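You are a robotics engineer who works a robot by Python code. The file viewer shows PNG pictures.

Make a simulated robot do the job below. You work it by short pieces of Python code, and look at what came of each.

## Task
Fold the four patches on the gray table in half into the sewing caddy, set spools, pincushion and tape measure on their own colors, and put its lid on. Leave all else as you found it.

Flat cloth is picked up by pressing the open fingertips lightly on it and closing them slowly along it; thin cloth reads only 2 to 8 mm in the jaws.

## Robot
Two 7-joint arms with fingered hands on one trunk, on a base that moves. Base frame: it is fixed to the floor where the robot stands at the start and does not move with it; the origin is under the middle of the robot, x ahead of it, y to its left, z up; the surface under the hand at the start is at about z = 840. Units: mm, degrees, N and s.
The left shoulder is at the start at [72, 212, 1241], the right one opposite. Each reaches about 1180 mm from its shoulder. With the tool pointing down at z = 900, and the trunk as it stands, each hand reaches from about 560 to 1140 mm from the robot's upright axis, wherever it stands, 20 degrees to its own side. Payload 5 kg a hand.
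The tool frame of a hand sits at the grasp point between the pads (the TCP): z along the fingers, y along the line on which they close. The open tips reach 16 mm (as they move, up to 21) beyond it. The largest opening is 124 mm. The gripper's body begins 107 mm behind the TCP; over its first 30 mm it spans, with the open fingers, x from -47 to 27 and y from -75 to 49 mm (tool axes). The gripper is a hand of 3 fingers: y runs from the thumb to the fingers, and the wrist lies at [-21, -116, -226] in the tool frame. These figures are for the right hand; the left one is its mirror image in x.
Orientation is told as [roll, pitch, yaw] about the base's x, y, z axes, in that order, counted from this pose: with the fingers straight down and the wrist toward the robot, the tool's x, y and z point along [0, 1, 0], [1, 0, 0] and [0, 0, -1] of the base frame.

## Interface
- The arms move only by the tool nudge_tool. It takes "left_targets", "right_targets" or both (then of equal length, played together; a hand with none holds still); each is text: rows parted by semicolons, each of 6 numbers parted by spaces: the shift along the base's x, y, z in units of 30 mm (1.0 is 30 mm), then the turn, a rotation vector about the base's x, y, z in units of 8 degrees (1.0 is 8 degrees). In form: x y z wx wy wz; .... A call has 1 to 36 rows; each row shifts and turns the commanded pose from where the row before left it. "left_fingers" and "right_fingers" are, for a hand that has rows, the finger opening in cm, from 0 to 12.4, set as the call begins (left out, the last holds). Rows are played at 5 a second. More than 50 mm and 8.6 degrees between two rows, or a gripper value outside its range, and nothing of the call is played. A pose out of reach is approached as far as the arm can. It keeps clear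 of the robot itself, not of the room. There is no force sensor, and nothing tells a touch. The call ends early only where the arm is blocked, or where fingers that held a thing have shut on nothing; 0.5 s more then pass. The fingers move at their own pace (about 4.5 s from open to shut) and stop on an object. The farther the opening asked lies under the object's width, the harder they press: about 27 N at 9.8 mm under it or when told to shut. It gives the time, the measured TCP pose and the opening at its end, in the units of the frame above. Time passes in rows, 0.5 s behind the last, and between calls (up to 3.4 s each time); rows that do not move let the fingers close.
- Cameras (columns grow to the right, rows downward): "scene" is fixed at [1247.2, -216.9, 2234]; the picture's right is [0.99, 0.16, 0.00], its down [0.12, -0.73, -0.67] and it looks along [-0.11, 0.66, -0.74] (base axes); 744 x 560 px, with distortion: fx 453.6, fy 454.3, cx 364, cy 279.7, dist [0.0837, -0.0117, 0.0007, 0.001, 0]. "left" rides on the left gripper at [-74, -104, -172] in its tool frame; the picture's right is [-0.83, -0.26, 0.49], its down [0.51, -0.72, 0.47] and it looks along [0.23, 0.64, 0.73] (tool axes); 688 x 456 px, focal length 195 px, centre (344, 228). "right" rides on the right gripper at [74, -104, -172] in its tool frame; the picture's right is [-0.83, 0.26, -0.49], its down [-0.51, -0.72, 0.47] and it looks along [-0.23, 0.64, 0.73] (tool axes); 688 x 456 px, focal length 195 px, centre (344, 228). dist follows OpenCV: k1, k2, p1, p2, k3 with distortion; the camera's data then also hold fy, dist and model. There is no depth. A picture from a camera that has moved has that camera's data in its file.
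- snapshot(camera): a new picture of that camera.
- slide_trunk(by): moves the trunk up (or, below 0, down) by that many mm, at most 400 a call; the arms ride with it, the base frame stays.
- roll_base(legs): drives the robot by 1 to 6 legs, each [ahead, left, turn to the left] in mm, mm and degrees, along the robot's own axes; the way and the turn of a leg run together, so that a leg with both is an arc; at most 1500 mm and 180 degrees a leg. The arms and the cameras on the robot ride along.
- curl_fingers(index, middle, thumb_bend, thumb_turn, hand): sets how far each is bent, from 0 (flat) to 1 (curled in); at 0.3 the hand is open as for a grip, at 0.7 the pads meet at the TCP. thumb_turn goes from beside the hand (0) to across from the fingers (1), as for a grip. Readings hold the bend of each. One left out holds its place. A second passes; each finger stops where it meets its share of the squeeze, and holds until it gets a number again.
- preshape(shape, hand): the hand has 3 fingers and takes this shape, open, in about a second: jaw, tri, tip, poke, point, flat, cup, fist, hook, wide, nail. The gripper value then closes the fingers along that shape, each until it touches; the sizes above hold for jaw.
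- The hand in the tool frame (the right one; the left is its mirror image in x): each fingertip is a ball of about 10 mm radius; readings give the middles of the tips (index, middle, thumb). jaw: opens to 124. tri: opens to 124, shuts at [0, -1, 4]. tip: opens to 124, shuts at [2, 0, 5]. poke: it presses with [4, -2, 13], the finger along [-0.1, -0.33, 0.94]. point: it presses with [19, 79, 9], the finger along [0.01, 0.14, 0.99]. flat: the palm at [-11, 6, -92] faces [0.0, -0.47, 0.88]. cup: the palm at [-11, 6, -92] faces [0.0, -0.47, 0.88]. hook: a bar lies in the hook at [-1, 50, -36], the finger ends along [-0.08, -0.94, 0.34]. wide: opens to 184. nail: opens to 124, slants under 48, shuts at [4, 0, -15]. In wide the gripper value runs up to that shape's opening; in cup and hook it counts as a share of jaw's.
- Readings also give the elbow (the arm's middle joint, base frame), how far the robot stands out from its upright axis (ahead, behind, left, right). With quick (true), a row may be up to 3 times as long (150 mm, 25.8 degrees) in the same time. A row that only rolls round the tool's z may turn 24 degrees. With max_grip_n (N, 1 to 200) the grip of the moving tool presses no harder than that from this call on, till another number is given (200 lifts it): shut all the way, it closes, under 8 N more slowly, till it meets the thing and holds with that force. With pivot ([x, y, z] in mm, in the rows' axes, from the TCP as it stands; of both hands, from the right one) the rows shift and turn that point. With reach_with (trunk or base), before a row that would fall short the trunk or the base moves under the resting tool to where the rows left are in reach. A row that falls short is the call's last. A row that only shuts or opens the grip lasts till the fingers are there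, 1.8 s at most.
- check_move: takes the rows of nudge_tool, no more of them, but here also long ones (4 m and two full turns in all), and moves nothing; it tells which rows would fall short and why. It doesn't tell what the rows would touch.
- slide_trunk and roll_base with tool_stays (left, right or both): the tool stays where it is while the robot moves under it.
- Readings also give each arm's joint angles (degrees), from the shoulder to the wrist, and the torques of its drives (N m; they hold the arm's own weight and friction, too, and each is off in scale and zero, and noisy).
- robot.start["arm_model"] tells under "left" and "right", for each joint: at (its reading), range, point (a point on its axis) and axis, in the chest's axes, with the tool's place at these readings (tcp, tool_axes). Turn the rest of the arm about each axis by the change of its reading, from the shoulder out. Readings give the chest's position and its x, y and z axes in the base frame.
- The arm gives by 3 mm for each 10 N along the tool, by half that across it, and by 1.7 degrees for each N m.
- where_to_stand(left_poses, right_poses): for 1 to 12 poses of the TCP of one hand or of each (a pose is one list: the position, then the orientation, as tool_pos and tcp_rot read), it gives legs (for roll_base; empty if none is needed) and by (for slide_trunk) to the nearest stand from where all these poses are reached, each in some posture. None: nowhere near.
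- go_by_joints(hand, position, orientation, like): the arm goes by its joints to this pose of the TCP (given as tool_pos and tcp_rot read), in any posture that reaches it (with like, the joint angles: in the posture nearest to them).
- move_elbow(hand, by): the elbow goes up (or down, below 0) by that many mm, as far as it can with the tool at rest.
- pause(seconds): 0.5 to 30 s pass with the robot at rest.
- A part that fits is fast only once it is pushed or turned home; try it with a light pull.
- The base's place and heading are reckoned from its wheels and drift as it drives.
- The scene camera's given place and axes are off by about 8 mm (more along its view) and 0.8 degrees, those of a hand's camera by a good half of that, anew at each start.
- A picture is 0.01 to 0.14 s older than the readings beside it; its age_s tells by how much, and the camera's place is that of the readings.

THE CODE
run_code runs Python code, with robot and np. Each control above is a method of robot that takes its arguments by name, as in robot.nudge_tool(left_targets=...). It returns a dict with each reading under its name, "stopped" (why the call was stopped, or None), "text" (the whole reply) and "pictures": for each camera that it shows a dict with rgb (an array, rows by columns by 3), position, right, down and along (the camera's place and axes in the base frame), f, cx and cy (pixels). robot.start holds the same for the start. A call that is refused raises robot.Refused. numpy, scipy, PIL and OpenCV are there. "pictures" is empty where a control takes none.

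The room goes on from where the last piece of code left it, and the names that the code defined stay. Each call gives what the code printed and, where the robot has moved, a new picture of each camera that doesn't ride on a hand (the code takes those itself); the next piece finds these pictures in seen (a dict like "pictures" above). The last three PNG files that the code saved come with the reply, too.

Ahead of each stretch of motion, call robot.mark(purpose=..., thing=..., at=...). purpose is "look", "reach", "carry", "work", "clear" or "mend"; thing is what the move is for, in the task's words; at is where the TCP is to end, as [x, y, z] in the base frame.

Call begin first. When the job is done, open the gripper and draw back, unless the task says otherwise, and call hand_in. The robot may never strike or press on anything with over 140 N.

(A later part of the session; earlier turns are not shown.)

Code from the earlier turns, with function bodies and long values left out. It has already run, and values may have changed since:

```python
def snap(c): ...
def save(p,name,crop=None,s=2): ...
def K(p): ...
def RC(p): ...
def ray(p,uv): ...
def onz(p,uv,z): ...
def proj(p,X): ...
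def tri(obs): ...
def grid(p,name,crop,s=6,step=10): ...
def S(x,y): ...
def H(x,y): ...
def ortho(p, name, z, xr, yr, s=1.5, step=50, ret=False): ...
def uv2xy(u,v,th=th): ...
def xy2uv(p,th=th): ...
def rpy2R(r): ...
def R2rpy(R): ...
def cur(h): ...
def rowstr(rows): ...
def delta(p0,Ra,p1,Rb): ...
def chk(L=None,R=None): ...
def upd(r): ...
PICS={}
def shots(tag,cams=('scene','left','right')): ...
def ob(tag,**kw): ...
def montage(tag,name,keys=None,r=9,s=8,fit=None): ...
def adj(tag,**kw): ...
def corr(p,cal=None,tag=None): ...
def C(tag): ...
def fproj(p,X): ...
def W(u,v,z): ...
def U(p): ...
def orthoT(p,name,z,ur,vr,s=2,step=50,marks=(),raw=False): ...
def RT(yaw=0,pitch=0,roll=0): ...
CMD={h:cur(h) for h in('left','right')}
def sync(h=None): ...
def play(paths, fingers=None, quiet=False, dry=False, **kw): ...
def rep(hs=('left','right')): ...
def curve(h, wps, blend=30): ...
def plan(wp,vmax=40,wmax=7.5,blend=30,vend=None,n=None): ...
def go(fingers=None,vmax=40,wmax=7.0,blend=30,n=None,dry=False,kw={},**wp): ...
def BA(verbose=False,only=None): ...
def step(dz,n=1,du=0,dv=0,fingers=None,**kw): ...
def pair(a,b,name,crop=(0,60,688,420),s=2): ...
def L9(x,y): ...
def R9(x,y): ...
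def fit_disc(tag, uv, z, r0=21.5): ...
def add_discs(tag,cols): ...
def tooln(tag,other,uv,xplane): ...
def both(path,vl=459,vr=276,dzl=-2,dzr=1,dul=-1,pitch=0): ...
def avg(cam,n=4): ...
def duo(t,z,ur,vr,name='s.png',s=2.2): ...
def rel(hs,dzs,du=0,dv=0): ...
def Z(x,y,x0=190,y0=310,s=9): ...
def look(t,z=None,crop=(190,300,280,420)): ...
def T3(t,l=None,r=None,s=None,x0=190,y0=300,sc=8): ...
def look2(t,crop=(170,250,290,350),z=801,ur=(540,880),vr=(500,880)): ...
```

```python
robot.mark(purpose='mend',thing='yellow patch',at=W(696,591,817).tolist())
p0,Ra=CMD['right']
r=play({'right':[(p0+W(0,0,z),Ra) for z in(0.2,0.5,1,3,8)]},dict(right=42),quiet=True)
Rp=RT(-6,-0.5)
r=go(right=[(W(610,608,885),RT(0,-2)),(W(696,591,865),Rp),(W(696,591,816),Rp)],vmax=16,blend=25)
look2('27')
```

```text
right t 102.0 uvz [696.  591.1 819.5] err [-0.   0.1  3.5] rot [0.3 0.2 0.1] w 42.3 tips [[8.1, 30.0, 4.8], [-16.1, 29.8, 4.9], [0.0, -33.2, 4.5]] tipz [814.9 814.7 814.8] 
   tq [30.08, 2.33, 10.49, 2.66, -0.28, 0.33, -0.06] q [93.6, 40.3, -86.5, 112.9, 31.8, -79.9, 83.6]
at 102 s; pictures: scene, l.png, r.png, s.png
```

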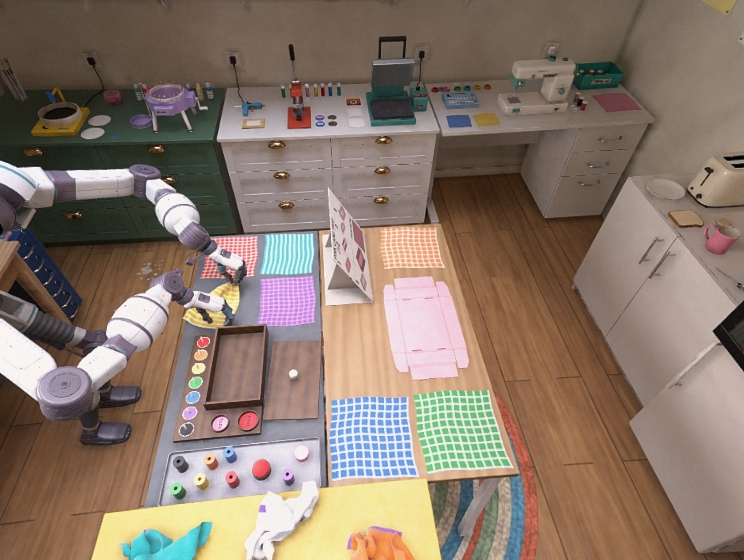

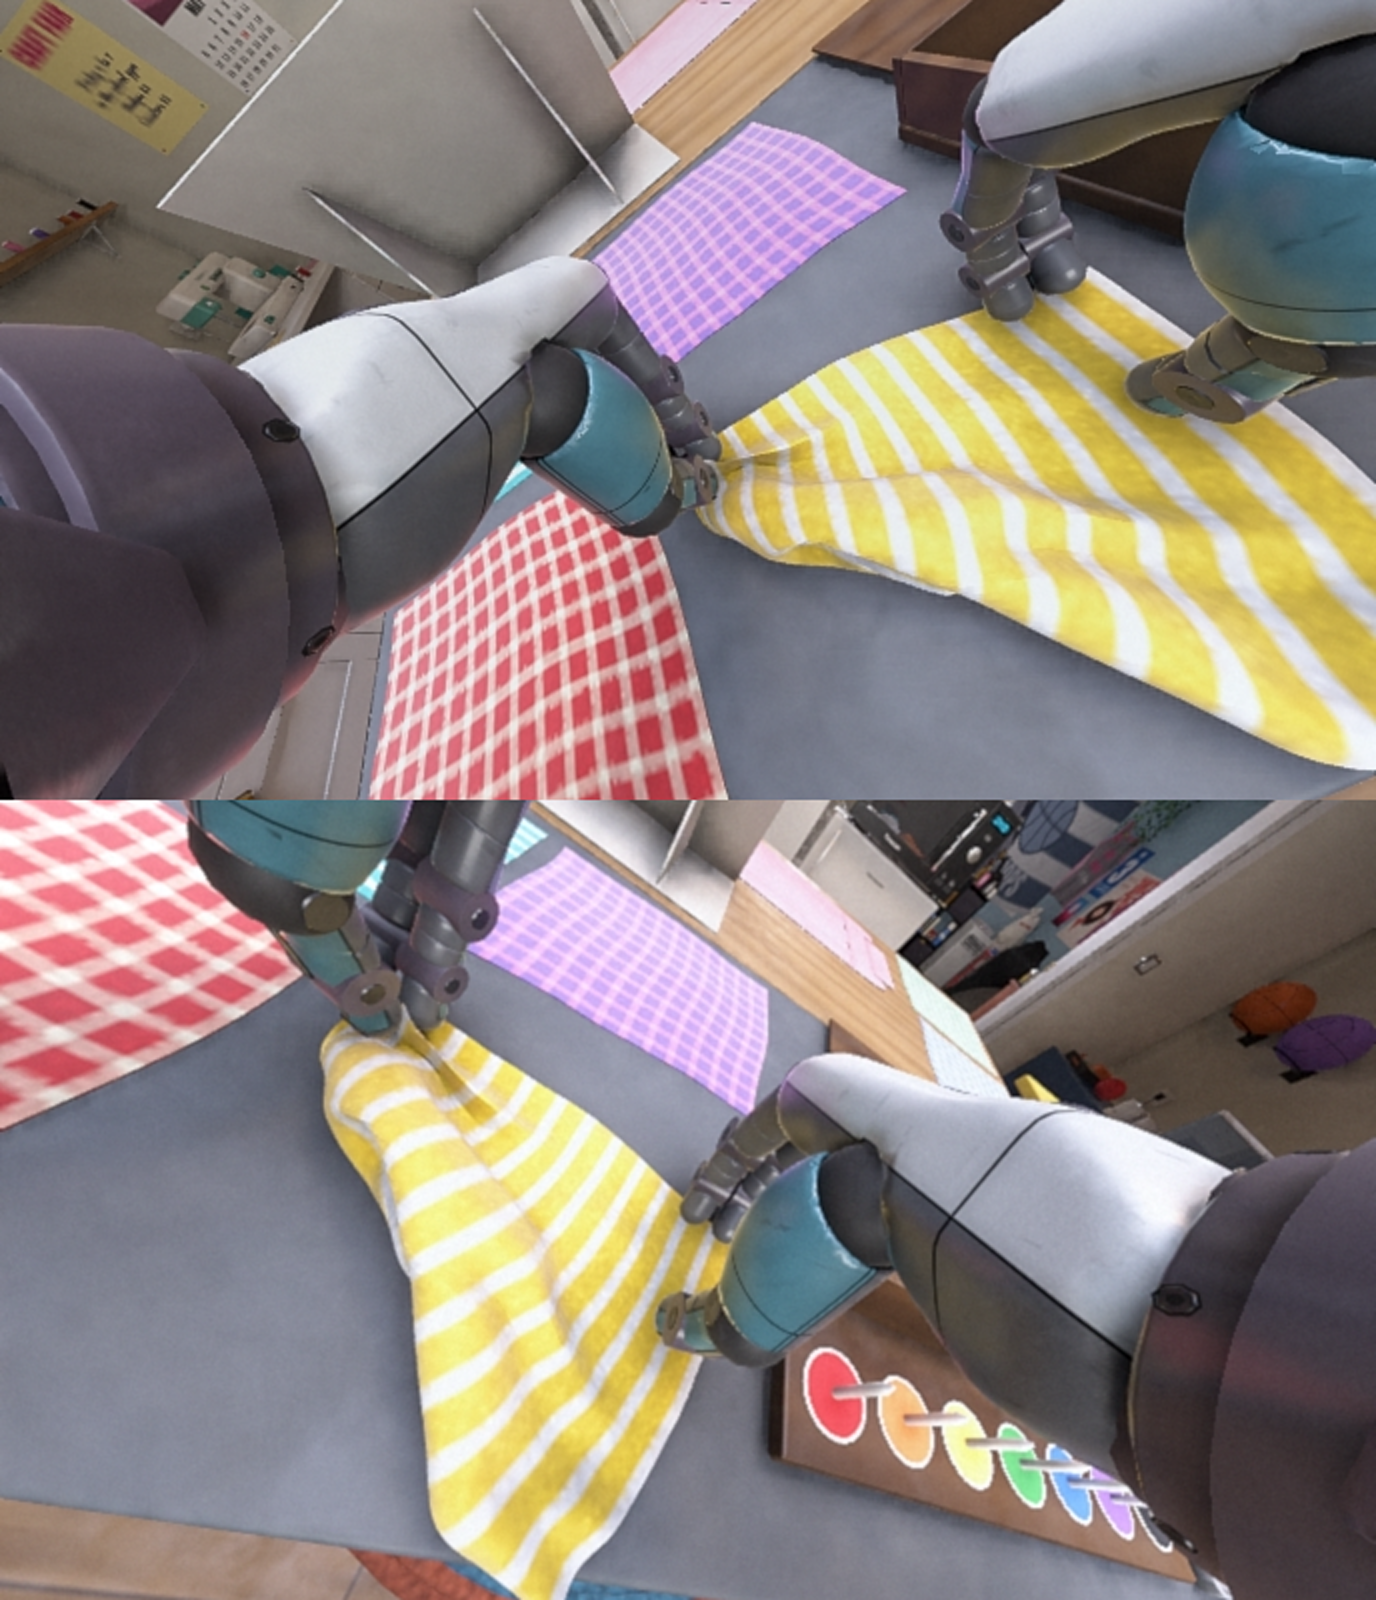

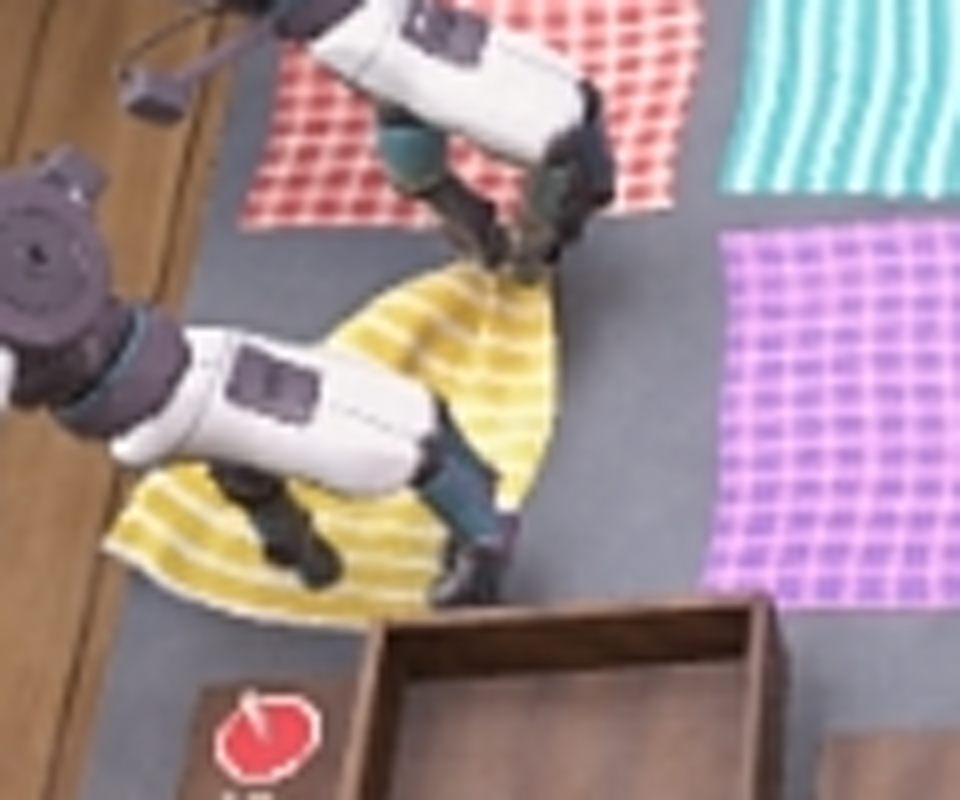

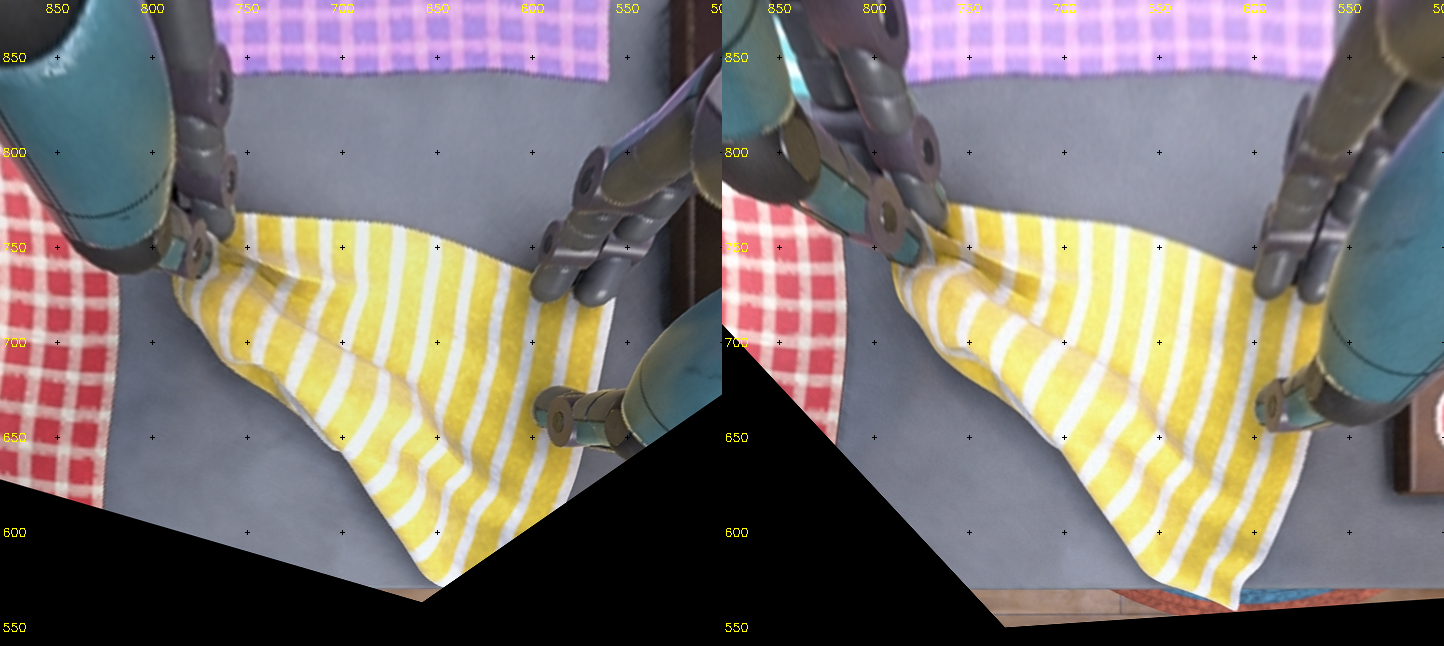

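```python
robot.mark(purpose='mend',thing='yellow patch',at=W(696,591,816).tolist())
r=play({'right':[(CMD['right'][0]+W(0,0,-1*min(1,(i+1)/5)),CMD['right'][1]) for i in range(10)]},dict(right=0))
robot.mark(purpose='mend',thing='yellow patch',at=W(700,585,880).tolist())
r=go(left=[(W(748,766,838),RT(-8,0)),(W(722,768,877),RT(-4,0))],right=[(W(696,591,838),RT(-5,0)),(W(700,584,880),RT(-1,0))],vmax=14)
look2('28')
```

```text
right t 107.1 uvz [695.7 591.2 817.8] err [-0.3  0.2  2.8] rot [ 0.3 -0.3  0.3] w 7.7 tips [[9.6, 20.4, 4.5], [-14.6, 16.1, 3.4], [1.5, 2.5, 1.4]] tipz [813.6 814.5 816.4] 
   tq [31.81, 3.29, 11.61, 2.36, -0.41, 0.11, -0.08] q [93.3, 40.4, -86.6, 113.1, 31.0, -79.7, 83.8]
left t 109.0 uvz [722.3 768.4 876.1] err [ 0.3  0.4 -0.9] rot [ 0.  -0.2 -0.2] w 0.0 tips [[-8.9, -2.4, 3.2], [14.8, -4.1, 1.8], [0.3, -18.4, 3.8]] tipz [872.9 874.3 872.2] 
   tq [38.09, 4.37, 12.79, 7.47, -0.69, 0.17, 0.12] q [87.6, 43.4, -70.9, 112.4, 37.3, -77.4, 61.9]
right t 109.0 uvz [699.7 583.6 878.4] err [-0.3 -0.4 -1.6] rot [ 0.   0.3 -0.2] w 7.3 tips [[9.6, 20.4, 4.5], [-16.2, 13.9, 3.3], [2.8, 1.9, 0.9]] tipz [873.8 875.  877.5] 
   tq [36.24, 2.06, 16.59, 2.44, -1.43, 0.39, 0.0] q [97.9, 42.7, -84.2, 115.3, 38.5, -79.6, 77.0]
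at 109 s; pictures: scene, l.png, r.png, s.png
```

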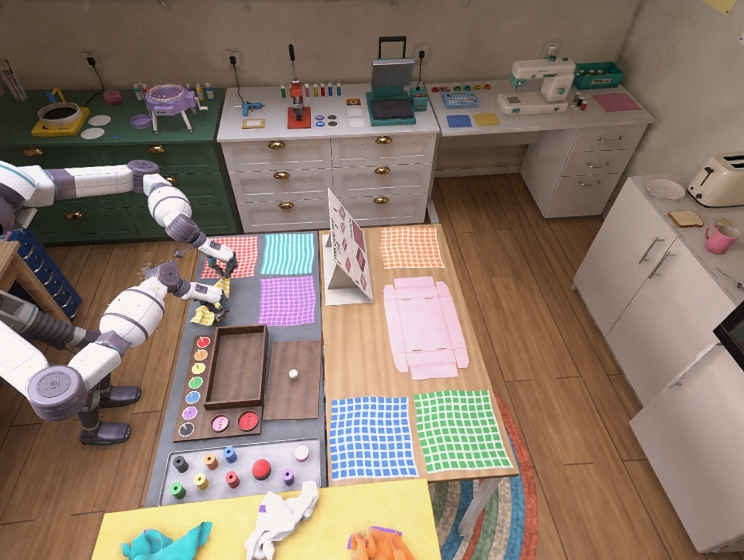

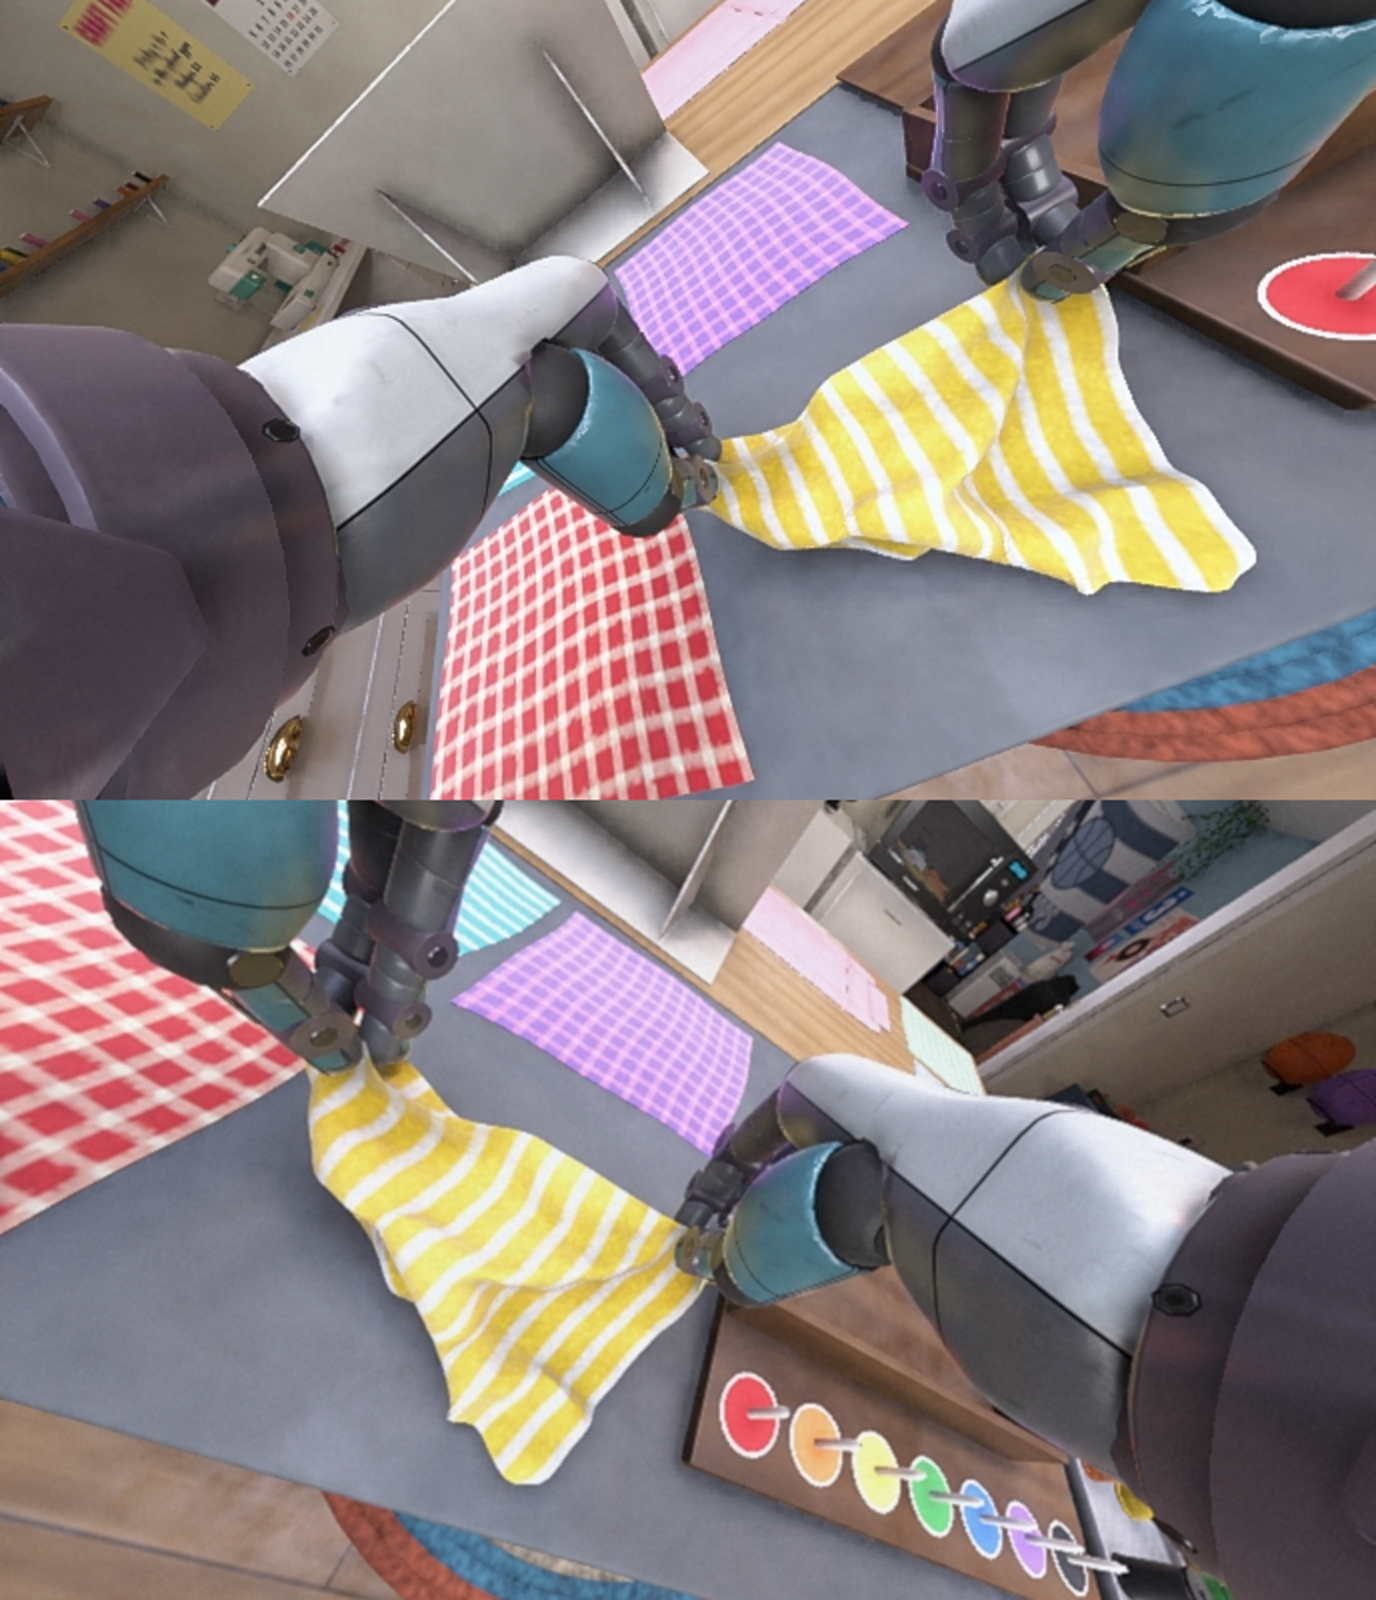

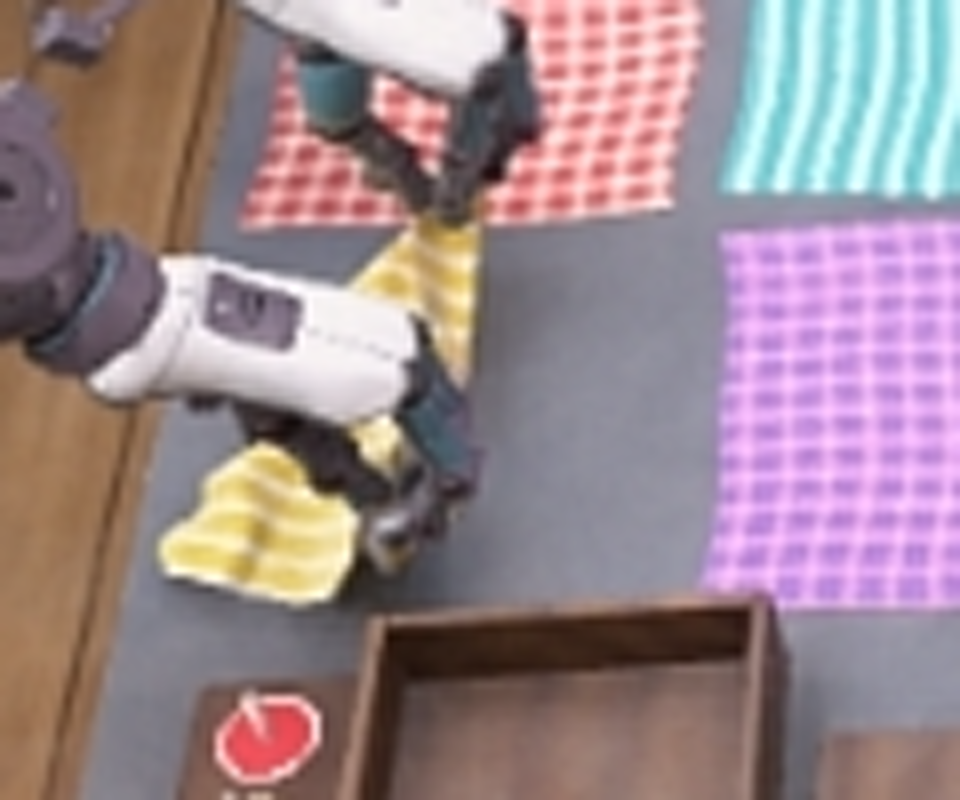

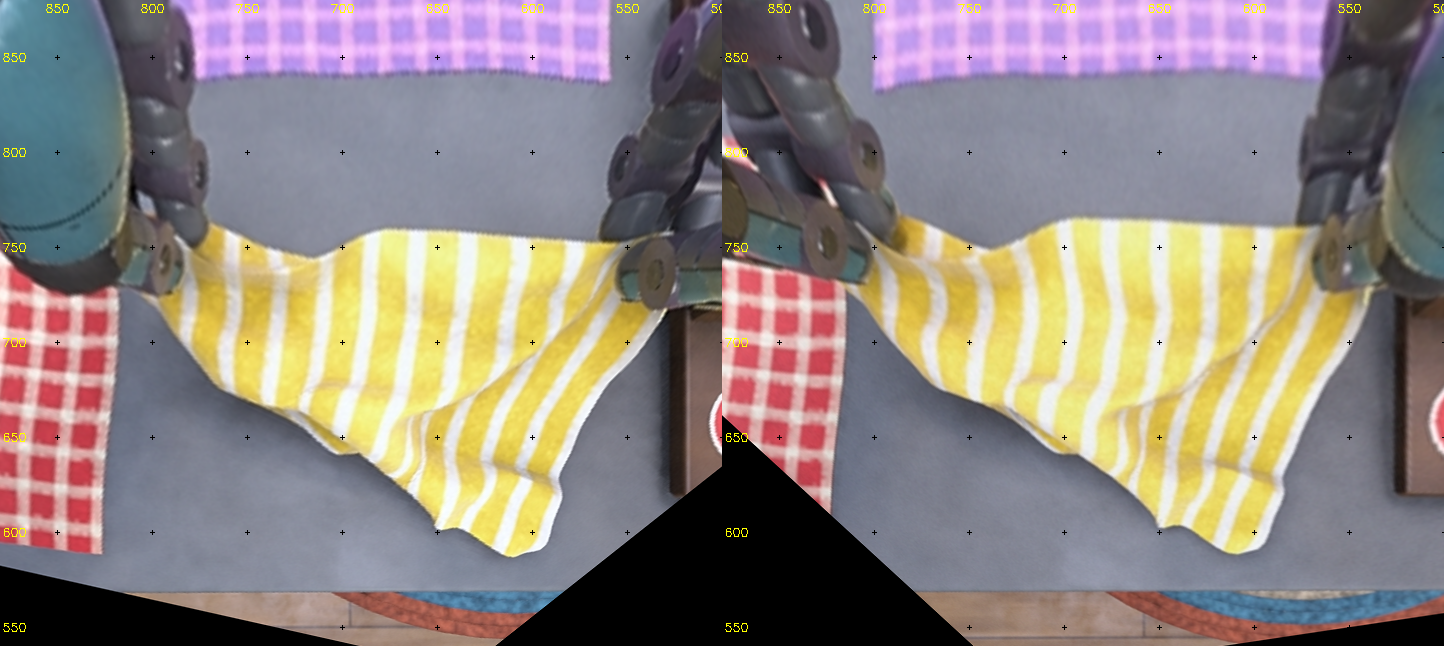

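```python
robot.mark(purpose='mend',thing='yellow patch',at=W(640,580,1035).tolist())
r=go(left=[(W(672,770,1032),RT(-2,-10))],right=[(W(651,578,1033),RT(2,-10))],vmax=22)
look2('29',crop=(160,240,280,340))
```

```text
left t 111.8 uvz [ 671.2  770.4 1031.4] err [-0.8  0.4 -0.6] rot [-0.2  0.2  0.2] w 0.0 tips [[-8.9, -2.4, 3.2], [14.8, -4.1, 1.8], [0.3, -18.4, 3.8]] tipz [1027.9 1028.9 1024.5] 
   tq [35.0, 3.91, 11.56, 3.9, -1.14, 0.1, 0.2] q [94.8, 47.1, -65.3, 128.0, 38.2, -89.6, 68.5]
right t 111.8 uvz [ 649.7  577.5 1031.3] err [-1.3 -0.5 -1.7] rot [0.  0.3 0.2] w 7.3 tips [[9.6, 20.4, 4.5], [-16.2, 13.9, 3.3], [2.8, 1.9, 0.9]] tipz [1030.3 1030.4 1030.7] 
   tq [32.81, 0.05, 15.78, -0.07, -1.55, 0.5, 0.03] q [106.0, 48.0, -78.5, 130.7, 40.7, -87.5, 77.8]
at 112 s; pictures: scene, l.png, r.png, s.png
```

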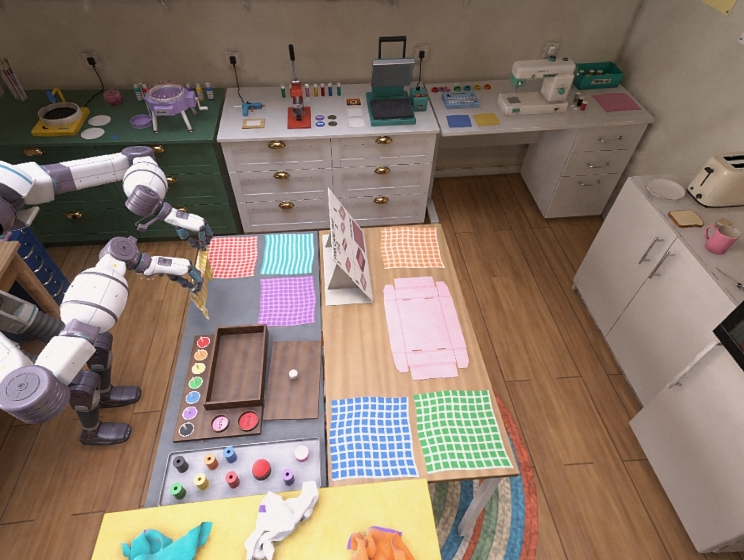

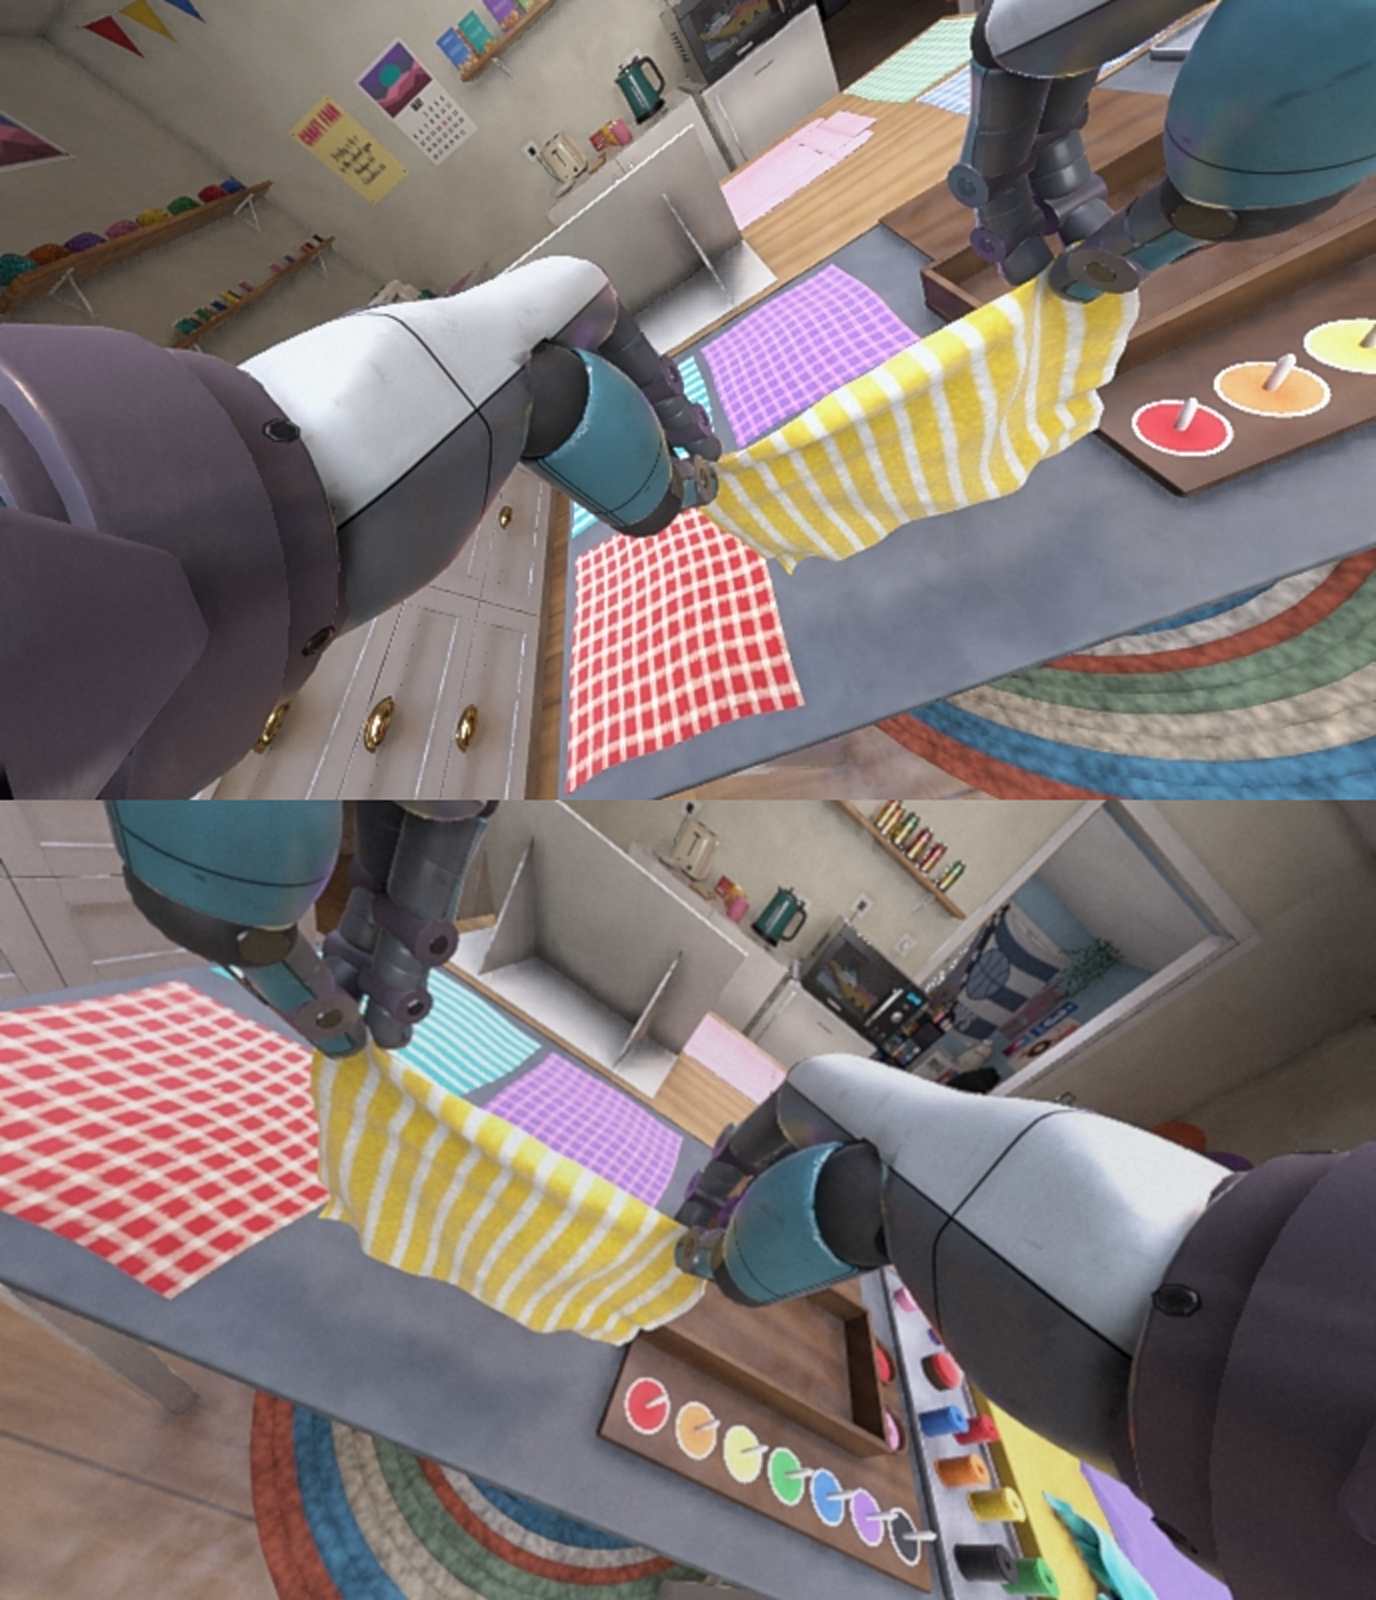

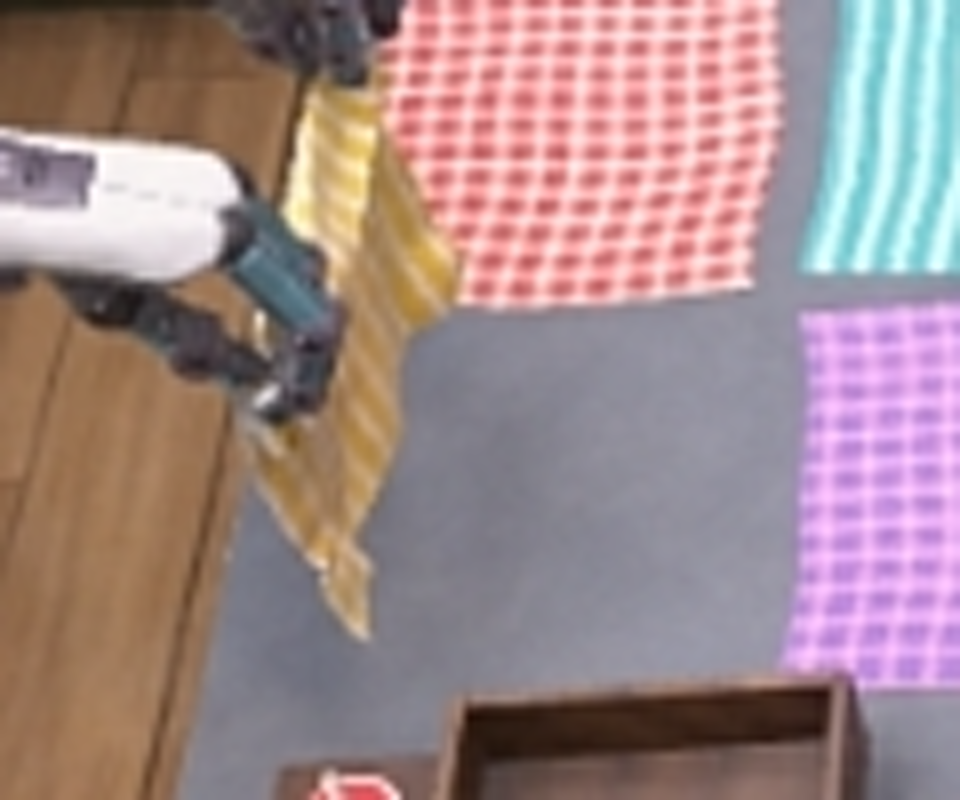

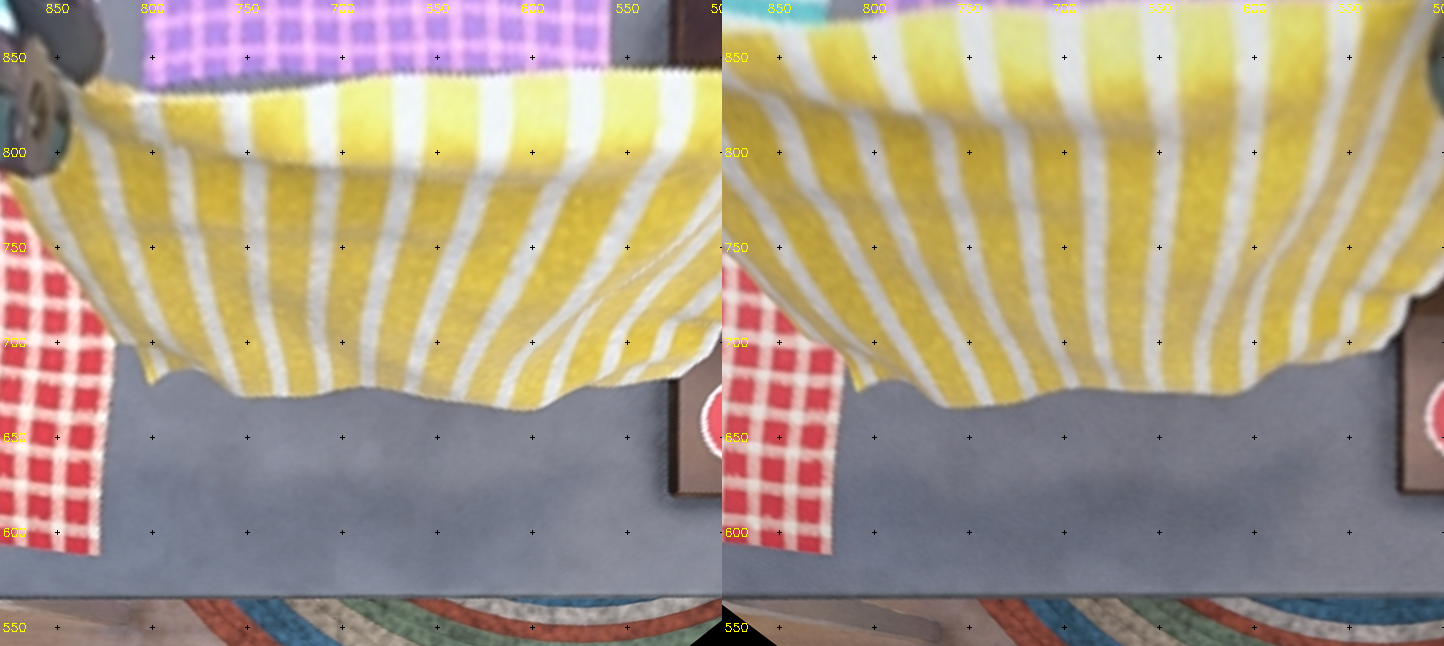

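```python
print('TL',T3('29',(793,573),(321,1219)))
print('TR',T3('29',(1098,428),(622,1343),(367,640),160,240,8))
print('mid',T3('29',(1022,487),(538,1333)),T3('29',(845,560),(368,1257)))
save(avg('left',1),'l.png',(340,160,590,340),5.5);save(avg('right',1),'r.png',(140,150,370,330),6);save(avg('scene',5),'s.png',(180,245,230,325),14)
```

```text
TL (array([660. , 788.6, 841.7]), [[0.5, 1.9], [2.1, -1.3]])
TR (array([664.6, 552.4, 865.4]), [[-5.2, -4.5], [-2.1, 2.1], [-1.0, 0.5]])
mid (array([641. , 616.2, 875. ]), [[-0.3, -0.7], [-0.6, 0.5]]) (array([648.9, 743.9, 850.3]), [[0.8, 2.5], [2.5, -1.8]])
at 115 s; pictures: l.png, r.png, s.png
```

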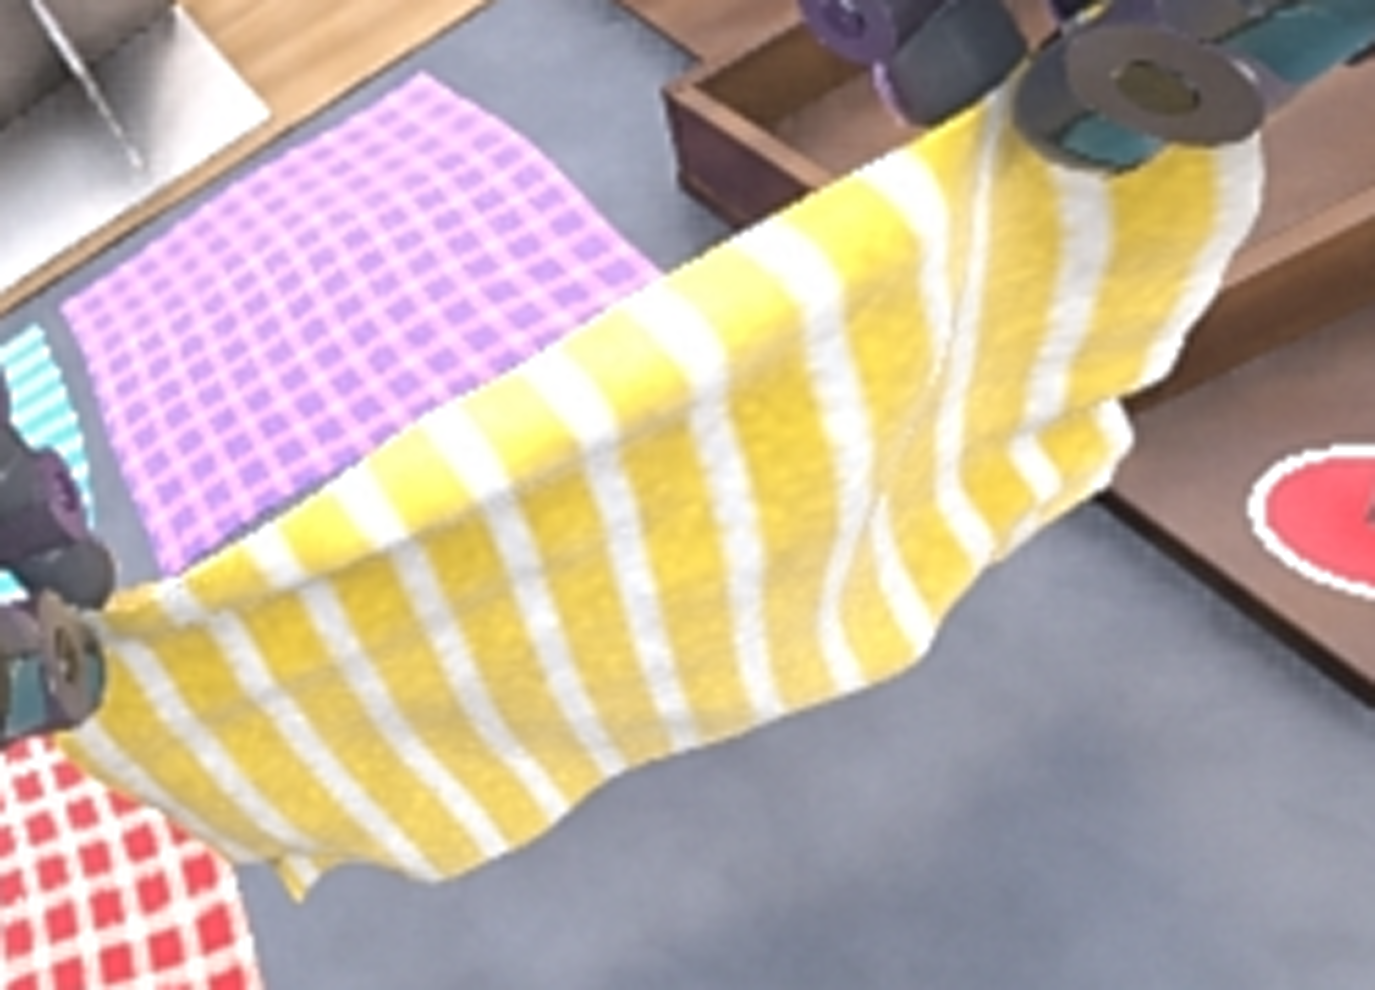

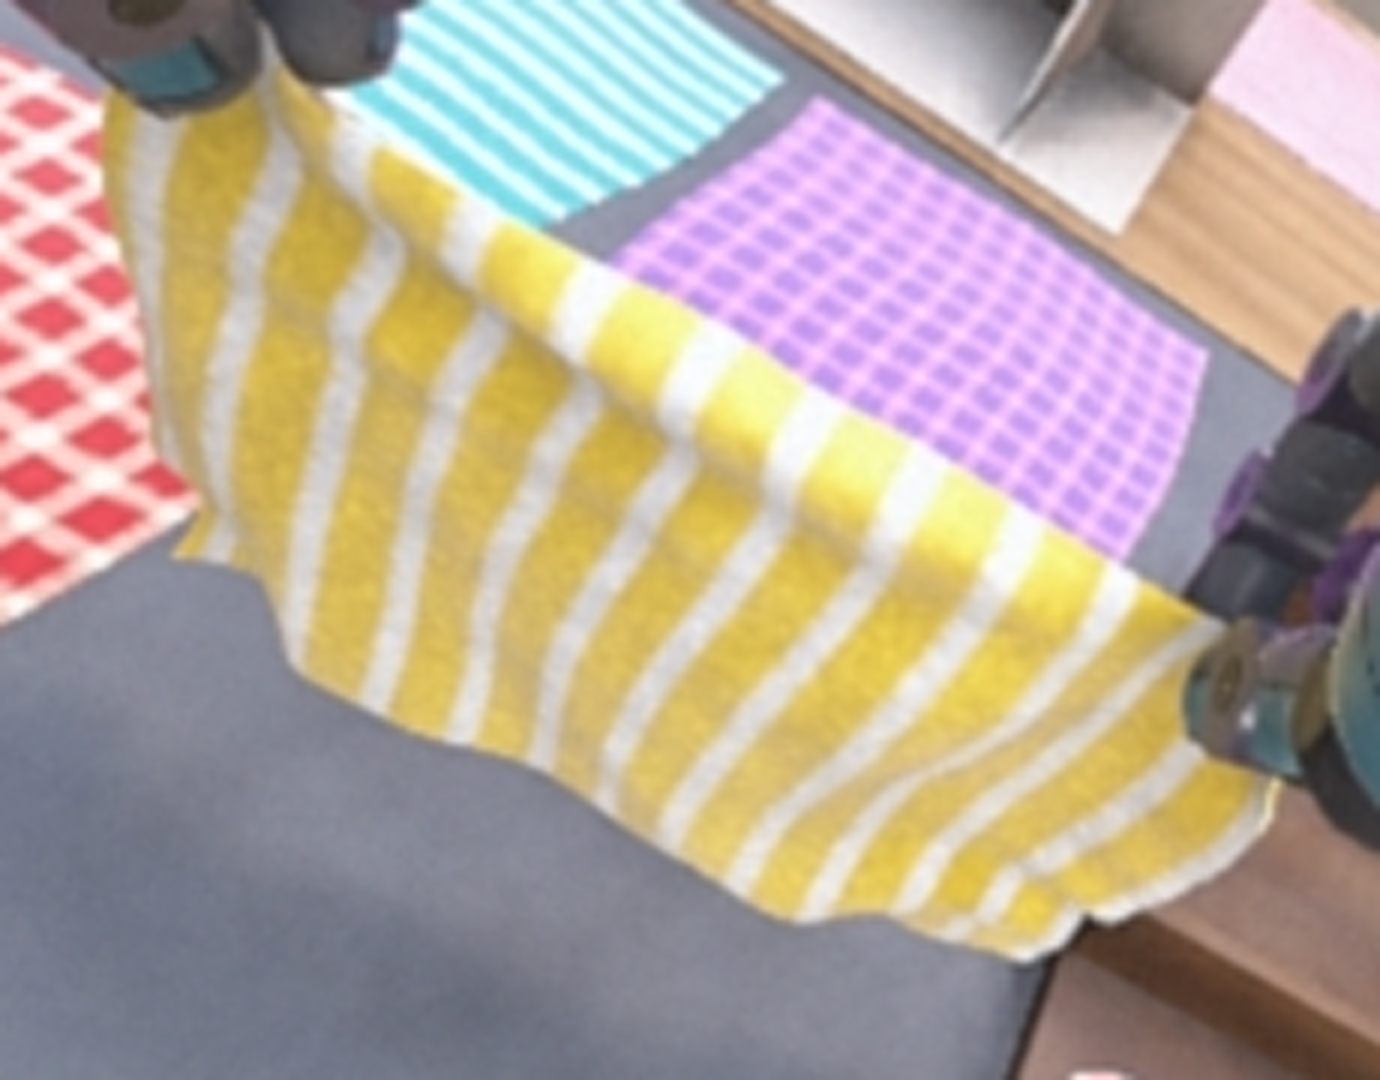

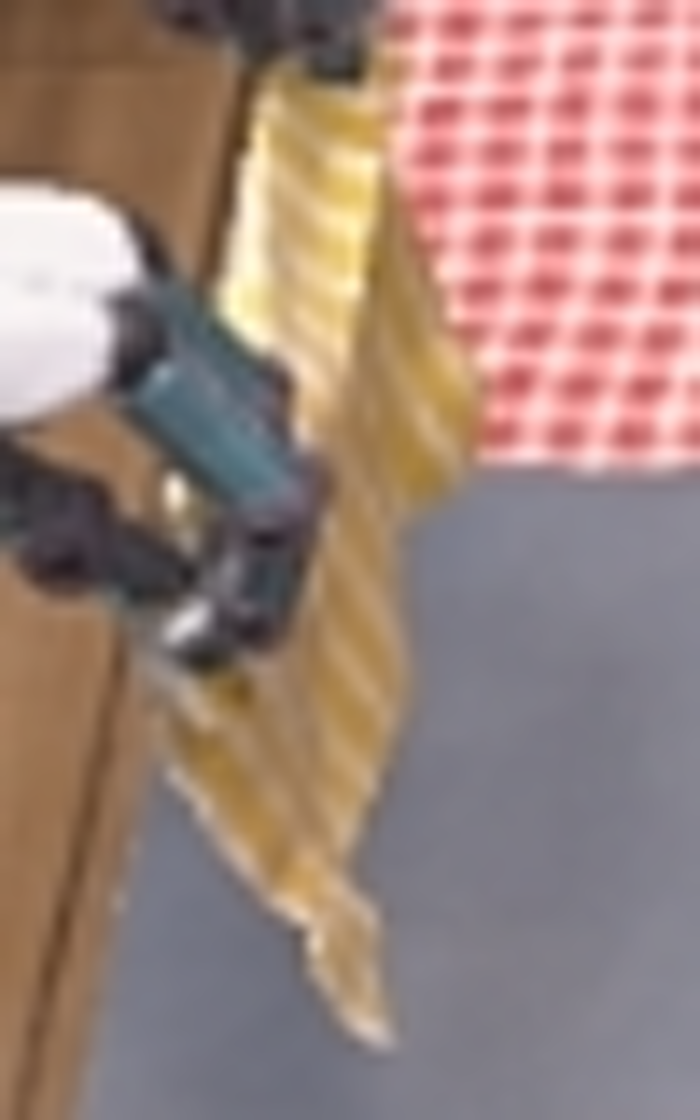

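```python
robot.mark(purpose='mend',thing='yellow patch',at=W(781,578,838).tolist())
pth=[(596,1010,-10),(596,982,-10),(650,940,-10),(725,882,-12),(792,836,-14)]
r=go(left=[(W(u+10,770,z-1),RT(-2,p)) for u,z,p in pth],right=[(W(u-11,578,z+1),RT(2,p)) for u,z,p in pth],vmax=20,blend=25)
robot.mark(purpose='mend',thing='yellow patch',at=W(710,578,868).tolist())
r=play(rel(('left','right'),[0.2,0.4,0.6,1,3,8,16]),dict(left=50,right=50),quiet=True)
r=go(left=[(W(785,770,872),RT(-2,-8)),(W(715,770,866),RT(0,0))],right=[(W(775,578,875),RT(2,-8)),(W(712,578,869),RT(0,0))],vmax=18)
look2('30')
```

```text
left t 119.1 uvz [801.6 769.9 834.3] err [-0.4 -0.1 -0.7] rot [0.2 0.1 0. ] w 0.0 tips [[-8.9, -2.4, 3.2], [14.8, -4.1, 1.8], [0.3, -18.4, 3.8]] tipz [830.6 831.6 826.2] 
   tq [39.03, 5.46, 12.26, 9.29, -1.16, 0.2, 0.27] q [84.7, 40.8, -74.2, 104.3, 18.8, -65.7, 68.6]
right t 119.1 uvz [780.2 577.4 835.1] err [-0.8 -0.6 -1.9] rot [-0.1  0.2  0.2] w 7.3 tips [[9.6, 20.4, 4.5], [-16.2, 13.9, 3.3], [2.8, 1.9, 0.9]] tipz [835.6 835.2 834.7] 
   tq [38.3, 3.19, 16.91, 4.55, -1.59, 0.4, 0.01] q [94.1, 41.7, -87.5, 107.4, 19.6, -66.2, 79.0]
left t 123.5 uvz [715.1 769.9 865.6] err [ 0.1 -0.1 -0.4] rot [ 0.  -0.2  0.2] w 49.0 tips [[-8.4, 35.3, 4.0], [15.6, 34.2, 4.5], [-0.1, -35.4, 3.9]] tipz [861.7 861.2 861.6] 
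   tq [38.07, 4.83, 11.99, 7.65, -0.86, 0.01, 0.15] q [87.5, 43.2, -72.6, 113.2, 35.0, -79.6, 67.5]
right t 123.5 uvz [711.8 576.7 867.3] err [-0.2 -1.3 -1.7] rot [ 0.1 -0.2  0. ] w 51.4 tips [[8.4, 34.7, 4.0], [-16.3, 34.4, 3.8], [0.9, -36.9, 3.1]] tipz [863.4 863.6 864.1] 
   tq [38.01, 2.04, 16.67, 3.41, -1.24, 0.3, -0.12] q [98.0, 43.1, -85.5, 113.5, 37.9, -76.3, 75.7]
at 124 s; pictures: scene, l.png, r.png, s.png
```

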